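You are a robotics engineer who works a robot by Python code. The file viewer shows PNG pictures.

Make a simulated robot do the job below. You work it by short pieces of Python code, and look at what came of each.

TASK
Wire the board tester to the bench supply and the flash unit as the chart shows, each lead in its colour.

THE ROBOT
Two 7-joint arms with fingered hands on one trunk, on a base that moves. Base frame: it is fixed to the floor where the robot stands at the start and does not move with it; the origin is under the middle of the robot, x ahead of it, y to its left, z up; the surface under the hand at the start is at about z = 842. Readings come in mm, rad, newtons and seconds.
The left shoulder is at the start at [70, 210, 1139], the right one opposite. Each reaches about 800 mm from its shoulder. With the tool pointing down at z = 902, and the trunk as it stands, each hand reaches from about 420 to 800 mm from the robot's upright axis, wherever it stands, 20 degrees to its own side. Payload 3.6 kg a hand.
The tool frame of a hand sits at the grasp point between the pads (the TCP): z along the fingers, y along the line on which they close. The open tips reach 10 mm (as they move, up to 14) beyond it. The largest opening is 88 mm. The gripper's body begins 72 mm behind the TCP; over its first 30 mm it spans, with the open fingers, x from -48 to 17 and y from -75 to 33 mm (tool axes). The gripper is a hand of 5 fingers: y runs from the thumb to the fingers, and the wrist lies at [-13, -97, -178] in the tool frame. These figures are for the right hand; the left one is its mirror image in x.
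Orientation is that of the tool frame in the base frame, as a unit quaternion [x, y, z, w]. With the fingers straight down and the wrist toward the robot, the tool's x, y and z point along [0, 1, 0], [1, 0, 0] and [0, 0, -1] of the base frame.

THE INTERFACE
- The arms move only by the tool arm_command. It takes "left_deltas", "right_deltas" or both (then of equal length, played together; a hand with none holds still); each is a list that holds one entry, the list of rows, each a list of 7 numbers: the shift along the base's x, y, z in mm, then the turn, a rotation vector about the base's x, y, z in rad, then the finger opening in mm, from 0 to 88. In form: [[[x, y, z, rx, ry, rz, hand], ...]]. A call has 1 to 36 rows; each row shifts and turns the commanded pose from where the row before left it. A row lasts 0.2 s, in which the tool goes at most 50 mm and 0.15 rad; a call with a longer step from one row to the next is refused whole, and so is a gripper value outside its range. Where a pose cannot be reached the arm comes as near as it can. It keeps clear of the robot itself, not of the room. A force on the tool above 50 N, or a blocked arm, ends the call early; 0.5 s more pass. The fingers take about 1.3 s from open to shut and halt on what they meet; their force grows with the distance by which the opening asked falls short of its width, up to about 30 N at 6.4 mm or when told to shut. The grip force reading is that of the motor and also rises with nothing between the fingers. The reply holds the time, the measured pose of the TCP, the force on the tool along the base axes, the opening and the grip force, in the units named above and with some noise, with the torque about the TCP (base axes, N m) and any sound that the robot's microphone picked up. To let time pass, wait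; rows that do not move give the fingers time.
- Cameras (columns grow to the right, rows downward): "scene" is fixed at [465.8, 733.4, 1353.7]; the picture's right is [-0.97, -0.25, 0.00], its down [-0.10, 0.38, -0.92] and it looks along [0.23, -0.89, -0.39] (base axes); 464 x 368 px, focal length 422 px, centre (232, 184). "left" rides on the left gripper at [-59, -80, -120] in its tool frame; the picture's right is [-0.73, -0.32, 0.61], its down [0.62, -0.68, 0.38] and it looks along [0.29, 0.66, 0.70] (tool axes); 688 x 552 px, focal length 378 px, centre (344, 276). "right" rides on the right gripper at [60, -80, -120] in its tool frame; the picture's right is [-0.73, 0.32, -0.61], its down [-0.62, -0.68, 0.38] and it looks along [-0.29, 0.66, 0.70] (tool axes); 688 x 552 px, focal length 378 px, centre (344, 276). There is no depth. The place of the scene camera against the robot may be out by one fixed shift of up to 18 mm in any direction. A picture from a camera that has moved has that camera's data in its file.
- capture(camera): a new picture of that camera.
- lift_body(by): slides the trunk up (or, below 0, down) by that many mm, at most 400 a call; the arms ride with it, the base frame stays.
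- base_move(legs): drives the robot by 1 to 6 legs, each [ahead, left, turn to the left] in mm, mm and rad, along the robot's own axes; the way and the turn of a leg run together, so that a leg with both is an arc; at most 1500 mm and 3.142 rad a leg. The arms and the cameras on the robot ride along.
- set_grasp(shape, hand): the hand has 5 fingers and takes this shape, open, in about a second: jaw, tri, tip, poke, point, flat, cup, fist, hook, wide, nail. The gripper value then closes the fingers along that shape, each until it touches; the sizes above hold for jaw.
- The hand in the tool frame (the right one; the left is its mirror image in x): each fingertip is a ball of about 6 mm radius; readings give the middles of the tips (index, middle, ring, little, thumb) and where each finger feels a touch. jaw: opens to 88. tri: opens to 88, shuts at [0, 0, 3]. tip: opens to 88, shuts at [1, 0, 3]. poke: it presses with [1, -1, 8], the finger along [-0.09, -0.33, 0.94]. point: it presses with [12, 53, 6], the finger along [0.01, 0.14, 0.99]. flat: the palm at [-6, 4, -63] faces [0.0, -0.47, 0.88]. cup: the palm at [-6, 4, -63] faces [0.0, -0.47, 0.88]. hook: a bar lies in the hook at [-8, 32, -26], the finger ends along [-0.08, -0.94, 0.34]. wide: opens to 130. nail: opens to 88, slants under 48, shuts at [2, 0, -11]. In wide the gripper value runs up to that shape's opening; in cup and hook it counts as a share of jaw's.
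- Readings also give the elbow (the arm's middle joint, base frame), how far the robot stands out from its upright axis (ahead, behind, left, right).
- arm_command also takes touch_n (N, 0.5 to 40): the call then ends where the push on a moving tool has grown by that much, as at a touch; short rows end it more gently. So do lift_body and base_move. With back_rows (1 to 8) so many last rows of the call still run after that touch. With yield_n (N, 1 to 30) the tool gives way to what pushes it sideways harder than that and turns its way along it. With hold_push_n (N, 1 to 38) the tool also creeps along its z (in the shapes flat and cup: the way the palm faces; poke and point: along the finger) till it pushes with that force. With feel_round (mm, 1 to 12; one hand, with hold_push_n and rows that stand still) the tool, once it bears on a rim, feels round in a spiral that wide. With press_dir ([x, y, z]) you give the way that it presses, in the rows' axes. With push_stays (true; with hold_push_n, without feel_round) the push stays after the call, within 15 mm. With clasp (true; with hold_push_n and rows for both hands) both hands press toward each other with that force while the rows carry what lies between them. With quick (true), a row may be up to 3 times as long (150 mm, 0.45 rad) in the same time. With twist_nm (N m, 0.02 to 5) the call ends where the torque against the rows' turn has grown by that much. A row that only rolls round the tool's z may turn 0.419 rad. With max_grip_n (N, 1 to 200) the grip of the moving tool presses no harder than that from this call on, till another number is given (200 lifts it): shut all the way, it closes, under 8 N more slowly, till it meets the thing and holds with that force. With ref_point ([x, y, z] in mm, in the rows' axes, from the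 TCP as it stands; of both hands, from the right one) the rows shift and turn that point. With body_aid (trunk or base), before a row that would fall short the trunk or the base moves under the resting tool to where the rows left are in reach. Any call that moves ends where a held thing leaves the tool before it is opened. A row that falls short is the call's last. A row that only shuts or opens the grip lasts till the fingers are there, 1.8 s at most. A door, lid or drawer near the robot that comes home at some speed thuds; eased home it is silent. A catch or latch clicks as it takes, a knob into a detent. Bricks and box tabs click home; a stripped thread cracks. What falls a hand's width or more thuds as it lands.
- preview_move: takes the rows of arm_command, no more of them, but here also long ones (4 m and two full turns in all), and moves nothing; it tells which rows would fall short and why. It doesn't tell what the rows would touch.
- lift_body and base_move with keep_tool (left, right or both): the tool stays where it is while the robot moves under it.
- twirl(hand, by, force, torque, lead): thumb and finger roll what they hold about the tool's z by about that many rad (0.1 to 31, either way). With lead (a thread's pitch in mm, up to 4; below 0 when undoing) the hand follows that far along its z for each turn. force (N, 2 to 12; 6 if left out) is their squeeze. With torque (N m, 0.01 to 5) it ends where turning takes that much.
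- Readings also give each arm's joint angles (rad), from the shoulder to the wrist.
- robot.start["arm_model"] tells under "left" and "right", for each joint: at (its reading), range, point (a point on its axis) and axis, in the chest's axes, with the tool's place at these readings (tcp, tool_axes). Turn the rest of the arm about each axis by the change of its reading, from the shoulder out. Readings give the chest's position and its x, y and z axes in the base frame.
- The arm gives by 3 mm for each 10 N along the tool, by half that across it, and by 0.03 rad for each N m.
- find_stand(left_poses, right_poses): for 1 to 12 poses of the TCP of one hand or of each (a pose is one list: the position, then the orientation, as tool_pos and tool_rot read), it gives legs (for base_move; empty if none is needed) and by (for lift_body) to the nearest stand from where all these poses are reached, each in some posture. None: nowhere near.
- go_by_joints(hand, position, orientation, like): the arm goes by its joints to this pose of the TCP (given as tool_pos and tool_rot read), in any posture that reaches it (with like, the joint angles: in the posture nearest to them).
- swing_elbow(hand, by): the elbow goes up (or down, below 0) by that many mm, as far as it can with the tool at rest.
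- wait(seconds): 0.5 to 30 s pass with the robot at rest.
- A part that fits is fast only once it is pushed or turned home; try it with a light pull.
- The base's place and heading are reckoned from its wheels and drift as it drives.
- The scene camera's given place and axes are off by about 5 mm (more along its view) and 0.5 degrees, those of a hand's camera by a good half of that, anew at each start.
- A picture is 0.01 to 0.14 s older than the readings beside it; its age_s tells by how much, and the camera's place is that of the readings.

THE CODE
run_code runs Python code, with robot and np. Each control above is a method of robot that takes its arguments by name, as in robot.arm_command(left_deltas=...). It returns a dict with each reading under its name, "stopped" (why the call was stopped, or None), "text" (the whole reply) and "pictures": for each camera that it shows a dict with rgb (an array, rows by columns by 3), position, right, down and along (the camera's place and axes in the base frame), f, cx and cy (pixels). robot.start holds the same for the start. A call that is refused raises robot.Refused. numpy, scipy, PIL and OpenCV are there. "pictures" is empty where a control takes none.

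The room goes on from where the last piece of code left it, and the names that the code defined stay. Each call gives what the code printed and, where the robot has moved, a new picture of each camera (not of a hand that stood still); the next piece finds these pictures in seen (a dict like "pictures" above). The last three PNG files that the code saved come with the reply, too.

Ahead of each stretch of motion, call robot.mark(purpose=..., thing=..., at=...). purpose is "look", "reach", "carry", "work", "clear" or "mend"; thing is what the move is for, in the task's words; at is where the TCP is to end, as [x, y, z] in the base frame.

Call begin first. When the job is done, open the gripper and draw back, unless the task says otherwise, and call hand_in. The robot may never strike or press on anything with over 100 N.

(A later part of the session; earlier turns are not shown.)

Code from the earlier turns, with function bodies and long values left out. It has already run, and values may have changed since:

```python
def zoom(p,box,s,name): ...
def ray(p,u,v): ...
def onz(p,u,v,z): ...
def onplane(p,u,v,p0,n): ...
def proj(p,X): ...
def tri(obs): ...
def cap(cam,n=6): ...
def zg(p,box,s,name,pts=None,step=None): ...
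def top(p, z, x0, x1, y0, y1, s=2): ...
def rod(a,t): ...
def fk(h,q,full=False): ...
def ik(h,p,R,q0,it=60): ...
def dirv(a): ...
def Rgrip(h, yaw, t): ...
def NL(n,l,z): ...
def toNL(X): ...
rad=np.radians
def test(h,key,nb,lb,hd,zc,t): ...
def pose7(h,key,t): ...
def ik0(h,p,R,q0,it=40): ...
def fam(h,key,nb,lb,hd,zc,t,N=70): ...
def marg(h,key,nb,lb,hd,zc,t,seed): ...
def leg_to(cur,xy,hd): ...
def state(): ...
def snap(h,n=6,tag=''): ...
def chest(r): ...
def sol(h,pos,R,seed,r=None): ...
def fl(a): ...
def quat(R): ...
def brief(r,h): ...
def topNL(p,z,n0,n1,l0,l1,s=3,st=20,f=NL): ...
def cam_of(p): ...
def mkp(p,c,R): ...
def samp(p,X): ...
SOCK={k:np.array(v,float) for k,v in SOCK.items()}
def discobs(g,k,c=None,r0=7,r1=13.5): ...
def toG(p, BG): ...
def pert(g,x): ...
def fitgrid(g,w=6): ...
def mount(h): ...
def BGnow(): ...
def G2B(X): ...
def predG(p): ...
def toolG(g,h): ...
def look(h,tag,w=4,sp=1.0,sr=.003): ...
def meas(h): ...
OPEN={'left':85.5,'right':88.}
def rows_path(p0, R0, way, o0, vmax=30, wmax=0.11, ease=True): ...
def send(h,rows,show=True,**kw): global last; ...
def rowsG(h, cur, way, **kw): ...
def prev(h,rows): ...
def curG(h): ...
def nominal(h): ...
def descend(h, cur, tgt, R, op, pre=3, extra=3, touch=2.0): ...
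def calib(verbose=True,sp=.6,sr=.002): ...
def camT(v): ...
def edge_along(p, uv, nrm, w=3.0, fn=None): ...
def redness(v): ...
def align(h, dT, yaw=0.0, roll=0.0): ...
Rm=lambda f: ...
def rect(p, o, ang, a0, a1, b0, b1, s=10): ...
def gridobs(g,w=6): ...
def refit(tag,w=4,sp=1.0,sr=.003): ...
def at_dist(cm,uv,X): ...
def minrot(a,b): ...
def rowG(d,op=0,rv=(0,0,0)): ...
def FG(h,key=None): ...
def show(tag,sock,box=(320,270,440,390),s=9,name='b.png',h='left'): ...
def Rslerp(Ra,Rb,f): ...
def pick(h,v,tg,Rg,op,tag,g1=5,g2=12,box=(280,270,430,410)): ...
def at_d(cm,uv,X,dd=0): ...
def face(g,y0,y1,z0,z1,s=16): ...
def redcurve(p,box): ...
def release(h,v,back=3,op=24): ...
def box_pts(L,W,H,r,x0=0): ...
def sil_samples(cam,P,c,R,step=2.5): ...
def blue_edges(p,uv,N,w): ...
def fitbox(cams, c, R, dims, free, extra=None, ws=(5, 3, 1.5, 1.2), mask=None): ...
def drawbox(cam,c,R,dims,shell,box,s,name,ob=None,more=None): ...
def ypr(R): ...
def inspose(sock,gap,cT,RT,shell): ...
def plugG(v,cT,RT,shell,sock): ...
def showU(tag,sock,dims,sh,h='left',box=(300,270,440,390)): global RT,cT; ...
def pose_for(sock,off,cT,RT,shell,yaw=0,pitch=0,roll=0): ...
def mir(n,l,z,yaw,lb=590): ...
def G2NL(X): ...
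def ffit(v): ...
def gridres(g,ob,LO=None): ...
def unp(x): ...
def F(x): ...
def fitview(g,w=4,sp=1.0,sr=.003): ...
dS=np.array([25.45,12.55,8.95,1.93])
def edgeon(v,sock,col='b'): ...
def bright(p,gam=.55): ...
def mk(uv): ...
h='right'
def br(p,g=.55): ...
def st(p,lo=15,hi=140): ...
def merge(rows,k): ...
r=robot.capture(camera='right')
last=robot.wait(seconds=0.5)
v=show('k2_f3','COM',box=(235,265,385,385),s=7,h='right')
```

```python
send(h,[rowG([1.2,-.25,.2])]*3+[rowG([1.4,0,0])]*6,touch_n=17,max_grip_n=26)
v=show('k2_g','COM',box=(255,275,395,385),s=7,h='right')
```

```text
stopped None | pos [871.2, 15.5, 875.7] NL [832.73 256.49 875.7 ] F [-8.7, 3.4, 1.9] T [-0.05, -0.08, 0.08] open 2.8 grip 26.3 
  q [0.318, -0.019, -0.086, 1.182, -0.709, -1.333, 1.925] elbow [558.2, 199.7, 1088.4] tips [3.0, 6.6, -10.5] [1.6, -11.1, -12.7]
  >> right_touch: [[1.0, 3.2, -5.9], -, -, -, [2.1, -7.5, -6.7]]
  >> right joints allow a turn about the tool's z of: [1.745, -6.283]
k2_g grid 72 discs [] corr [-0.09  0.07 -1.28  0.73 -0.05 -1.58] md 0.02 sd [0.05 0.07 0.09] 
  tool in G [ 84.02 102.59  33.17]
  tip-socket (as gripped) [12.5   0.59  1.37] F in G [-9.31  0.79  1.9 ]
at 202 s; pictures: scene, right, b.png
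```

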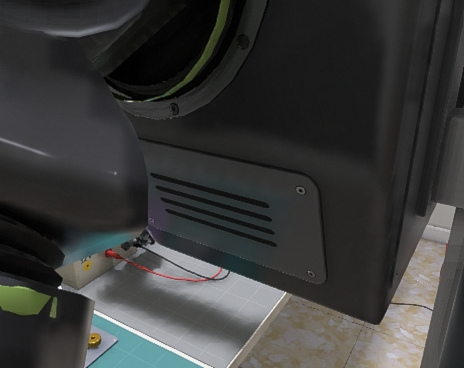

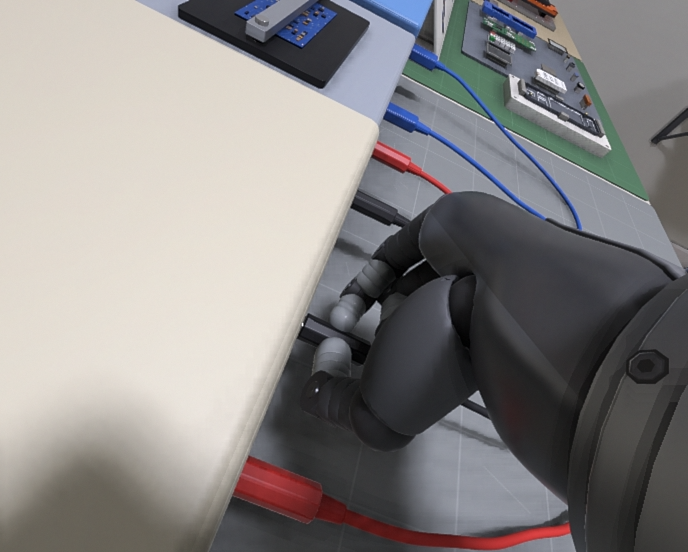

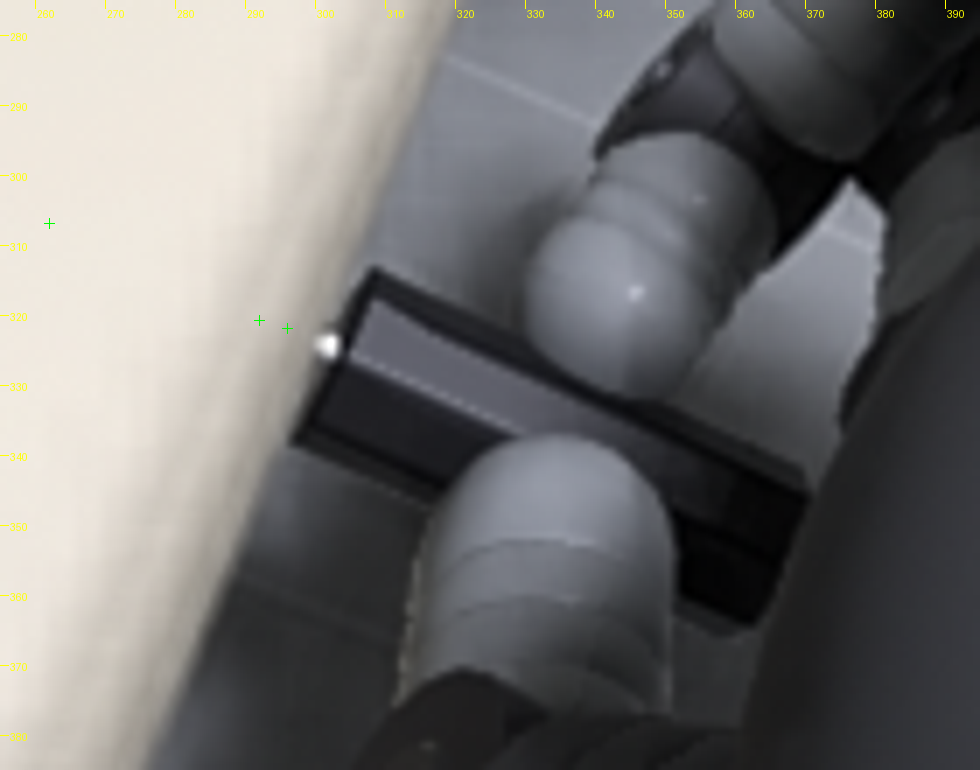

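```python
send(h,[rowG([1.3,0,-.35])]*3+[rowG([1.3,0,0])]*4,touch_n=13,max_grip_n=27)
v=show('k2_h','COM',box=(255,275,395,385),s=7,h='right')
```

```text
stopped None | pos [877.7, 13.8, 875.9] NL [839.45 256.66 875.9 ] F [-16.2, 7.4, 3.2] T [0.0, -0.09, 0.05] open 3.0 grip 26.9 
  q [0.349, -0.021, -0.084, 1.134, -0.71, -1.325, 1.934] elbow [566.5, 196.4, 1092.9] tips [3.0, 6.6, -10.5] [1.3, -11.5, -11.9]
  >> right_touch: [[1.3, 3.0, -7.1], -, -, -, [0.6, -6.9, -6.8]]
  >> right joints allow a turn about the tool's z of: [1.396, -4.014]
  >> heard: snap
k2_h grid 66 discs [] corr [-0.49 -0.55 -0.82  1.59  2.39  0.17] md 0.03 sd [0.07 0.16 0.1 ] 
  tool in G [ 89.68 102.31  33.01]
  tip-socket (as gripped) [18.19  0.27  1.16] F in G [-17.63   2.5    3.2 ]
at 204 s; pictures: scene, right, b.png
```

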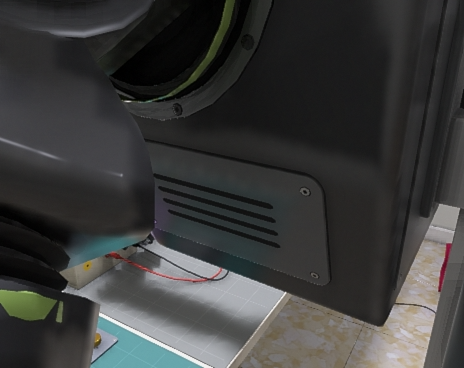

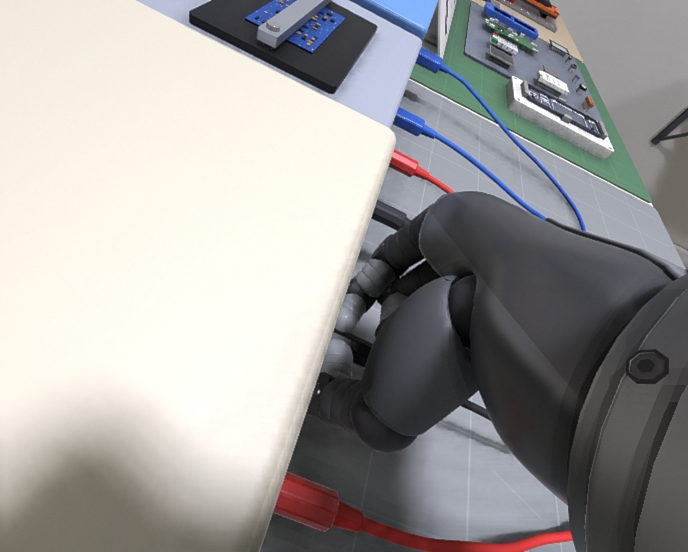

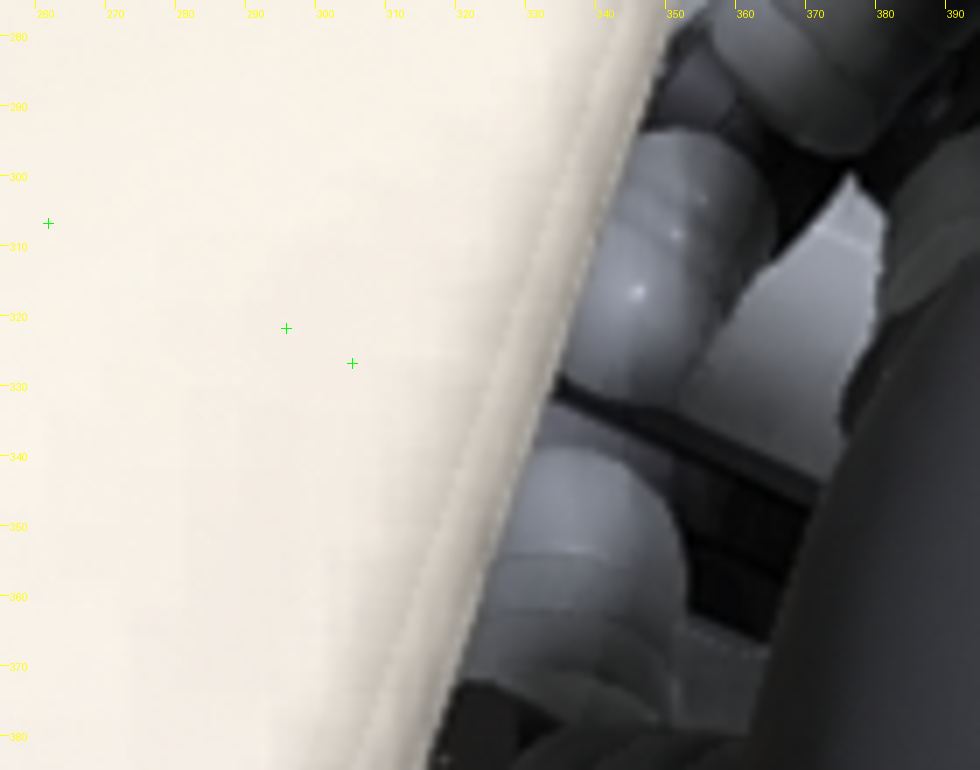

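```python
t0,R0=v['t'].copy(),v['R'].copy();t1=t0+np.array([-4,0,0.])
mc,mR=mount(h)
for pos,yw,T in [((-90,10,100),60,25),((-100,10,90),62,25),((-120,20,100),60,25),((-110,0,90),65,22),((-130,10,90),60,22),((-110,20,100),55,15)]:
    Rf=Rgrip(h,rad(yw),rad(T));c=np.array(pos)+Rf@mc;g=mkp(v['p'],c,Rf@mR)
    print(pos,yw,T,{k:np.round(proj(g,SOCK[k]-np.array([14,0,0]))).tolist() for k in ['4.2V','COM','GND','BAT','DATA','PHONE']})
```

```text
(-90, 10, 100) 60 25 {'4.2V': [57.0, 160.0], 'COM': [146.0, 167.0], 'GND': [265.0, 177.0], 'BAT': [332.0, 183.0], 'DATA': [392.0, 188.0], 'PHONE': [518.0, 199.0]}
(-100, 10, 90) 62 25 {'4.2V': [69.0, 135.0], 'COM': [156.0, 146.0], 'GND': [274.0, 160.0], 'BAT': [341.0, 168.0], 'DATA': [401.0, 175.0], 'PHONE': [528.0, 190.0]}
(-120, 20, 100) 60 25 {'4.2V': [84.0, 136.0], 'COM': [165.0, 144.0], 'GND': [275.0, 156.0], 'BAT': [337.0, 162.0], 'DATA': [394.0, 168.0], 'PHONE': [513.0, 180.0]}
(-110, 0, 90) 65 22 {'4.2V': [69.0, 104.0], 'COM': [156.0, 121.0], 'GND': [272.0, 145.0], 'BAT': [338.0, 158.0], 'DATA': [397.0, 170.0], 'PHONE': [523.0, 196.0]}
(-130, 10, 90) 60 22 {'4.2V': [58.0, 96.0], 'COM': [146.0, 110.0], 'GND': [262.0, 129.0], 'BAT': [326.0, 140.0], 'DATA': [383.0, 149.0], 'PHONE': [501.0, 168.0]}
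(-110, 20, 100) 55 15 {'4.2V': [15.0, 91.0], 'COM': [120.0, 111.0], 'GND': [247.0, 135.0], 'BAT': [313.0, 148.0], 'DATA': [368.0, 158.0], 'PHONE': [477.0, 179.0]}
at 204 s; pictures: none, as the robot has not moved
```

```python
Rf=Rgrip(h,rad(58),rad(22));tf=np.array([-130,15,95.])
way=[(t1+np.array([-12,0,26.]),R0,24),(t1+np.array([-70,-15,55.]),Rslerp(R0,Rf,.25),28),(tf,Rf,36)]
OPEN['right']=24;rows=rowsG(h,(t1,R0),way);OPEN['right']=0
r=prev(h,rows);assert 'every row is in reach' in r['text']
robot.mark(purpose='clear',thing='black plug in COM',at=fl(G2B(tf)))
cur=release(h,v,back=4,op=24)
send(h,rows)
v=look(h,'final')
zg(v['p'],(20,30,300,210),4,'a.png');zg(v['p'],(240,70,560,240),4,'b.png')
```

```text
preview: every row is in reach
right fingertips at the last pose, as now bent (base frame): [[654.0, -16.0, 946.0], [631.0, -26.0, 979.0], [619.0, -35.0, 979.0], [610.0, -41.0, 979.0], [641.0, -5.0, 947.0]]
stopped None | pos [880.1, 12.0, 875.0] NL [842.25 255.59 875.  ] F [0.6, -0.1, -0.2] T [-0.01, -0.03, -0.02] open 23.9 grip 0.0 
  q [0.347, -0.021, -0.082, 1.138, -0.71, -1.321, 1.934] elbow [566.5, 196.4, 1092.9] tips [2.5, 18.1, -10.3] [0.7, -19.2, -12.3]
  >> left_mean force: [-0.21, 0.05, -0.09]
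  >> right_mean force: [0.1, 0.02, 0.15]
  >> right joints allow a turn about the tool's z of: [1.745, -4.712]
stopped None | pos [646.2, -10.9, 935.9] NL [623.88 168.73 935.9 ] F [0.1, -0.1, 1.0] T [0.02, 0.01, -0.01] open 34.7 grip 0.1 
  q [-0.735, 0.726, 0.225, 2.054, 0.435, -0.642, 0.981] elbow [252.6, 70.9, 1184.1] tips [1.5, 23.8, -10.3] [1.1, -25.2, -12.1]
  >> right joints allow a turn about the tool's z of: [0.698, -5.585]
final grid 96 discs ['4.2V', 'COM', 'GND', 'BAT', 'PC'] corr [-0.78  0.13 -1.05 -0.06  1.   -0.25] md 0.04 sd [0.04 0.05 0.03] 
  tool in G [-123.18   13.72   93.06]
at 210 s; pictures: scene, right, a.png, b.png
```

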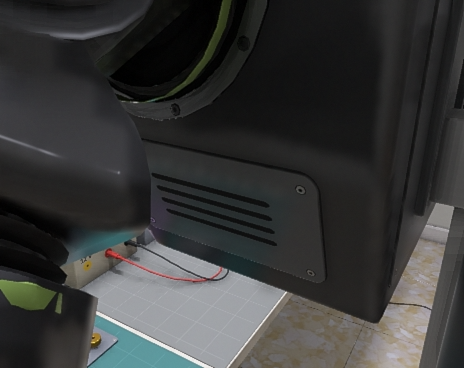

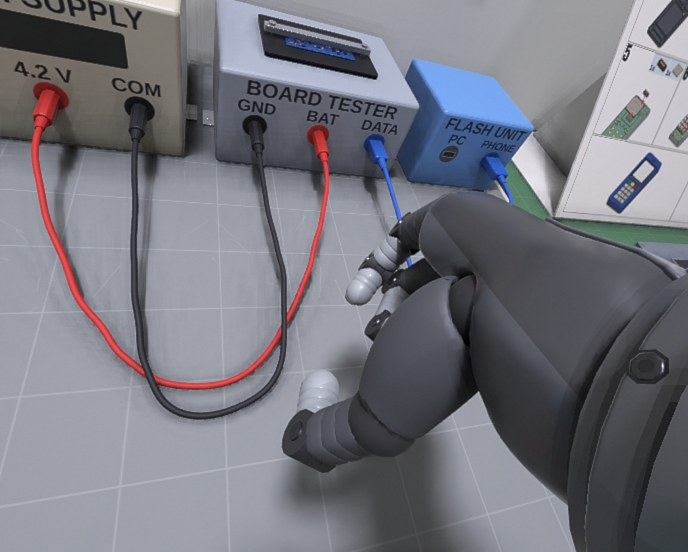

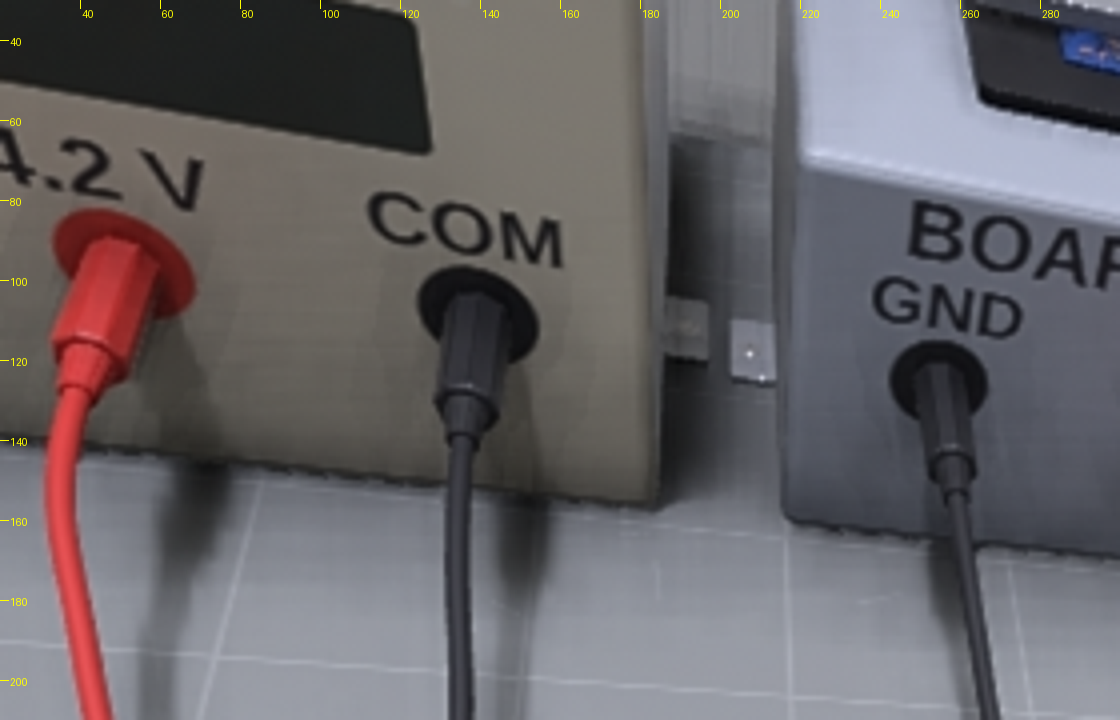

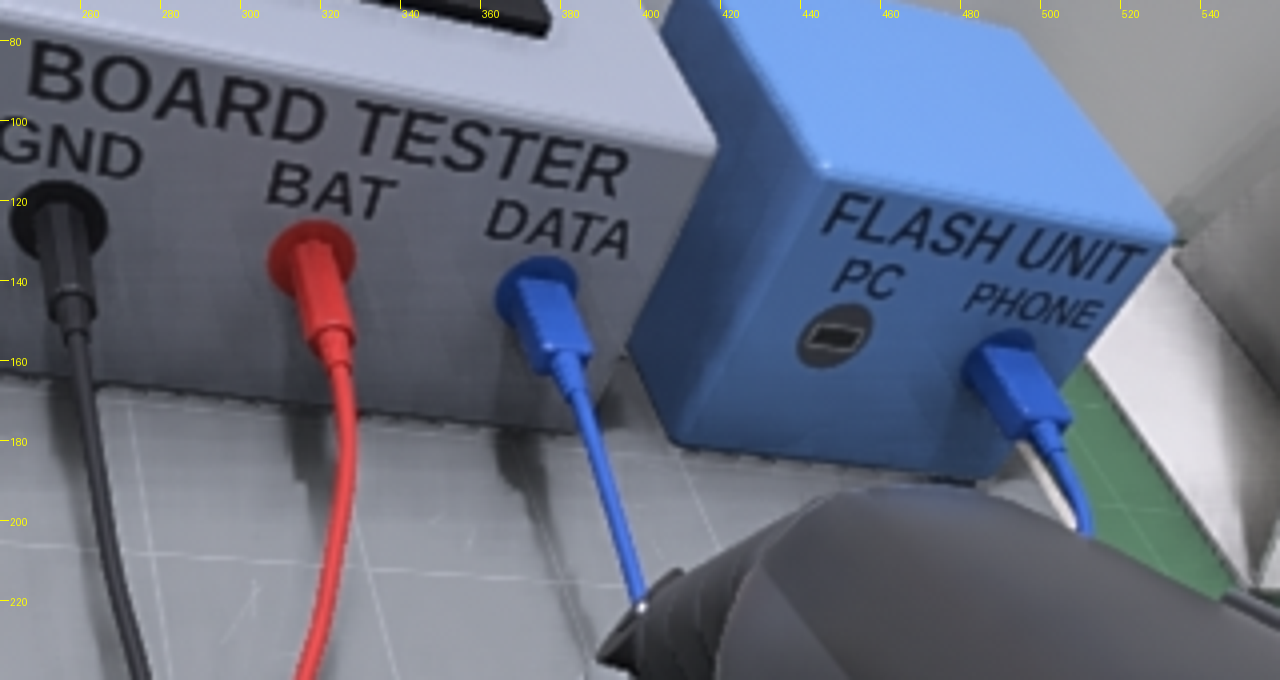

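```python
g=v['gp'];pts=[]
for k,L,hh in [('4.2V',28,4.9),('COM',28,4.9),('GND',28,4.9),('BAT',28,4.9),('DATA',dS[0],dS[2]/2)]+[('PHONE',30,4.5)]:
    pts+=[proj(g,SOCK[k]+np.array([0,0,hh])),proj(g,SOCK[k]+np.array([-L,0,hh]))]
zg(bright(v['p'],.7),(20,70,170,150),8,'a.png',pts=pts);zg(bright(v['p'],.7),(235,105,395,175),8,'b.png',pts=pts);zg(bright(v['p'],.7),(465,135,525,195),12,'c.png',pts=pts)
```

```text
at 210 s; pictures: a.png, b.png, c.png
```

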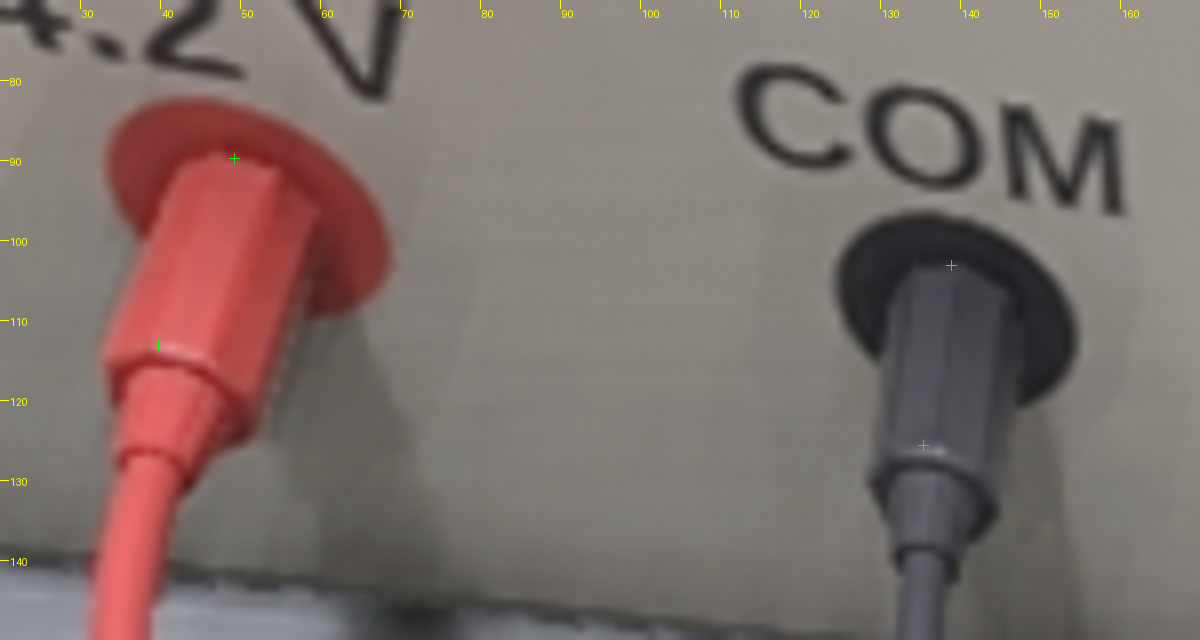

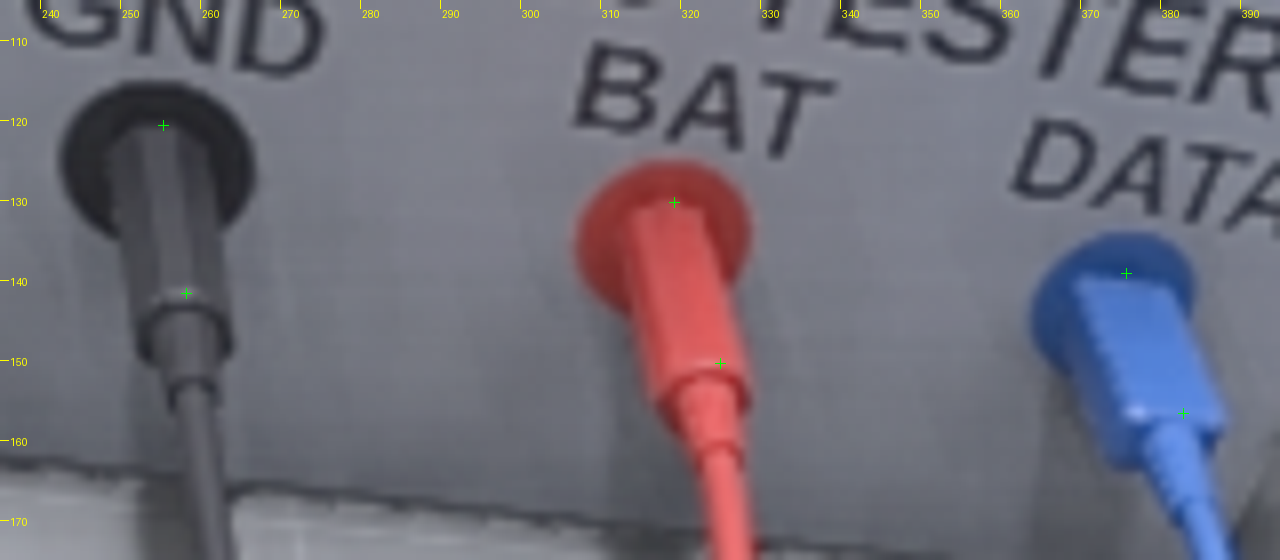

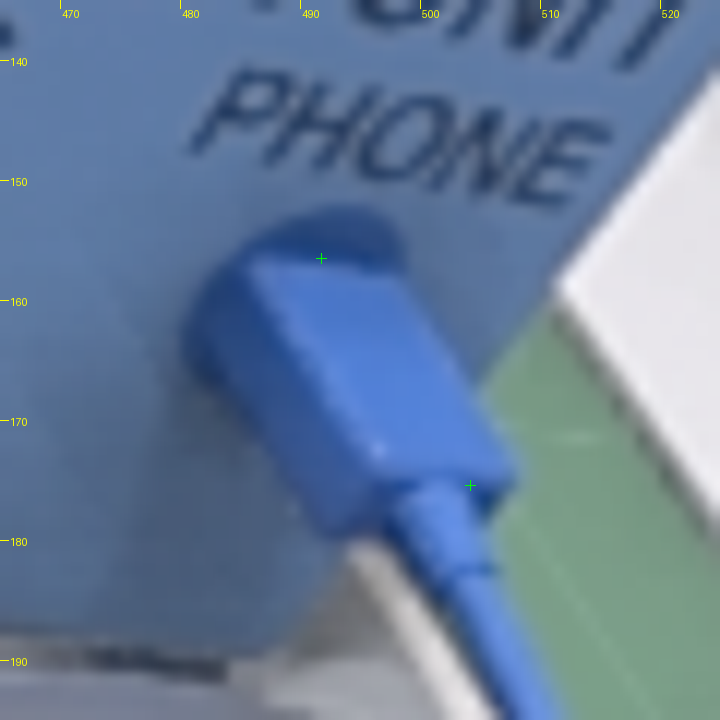

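Request:
hand_in()

```text
Handed in.
```

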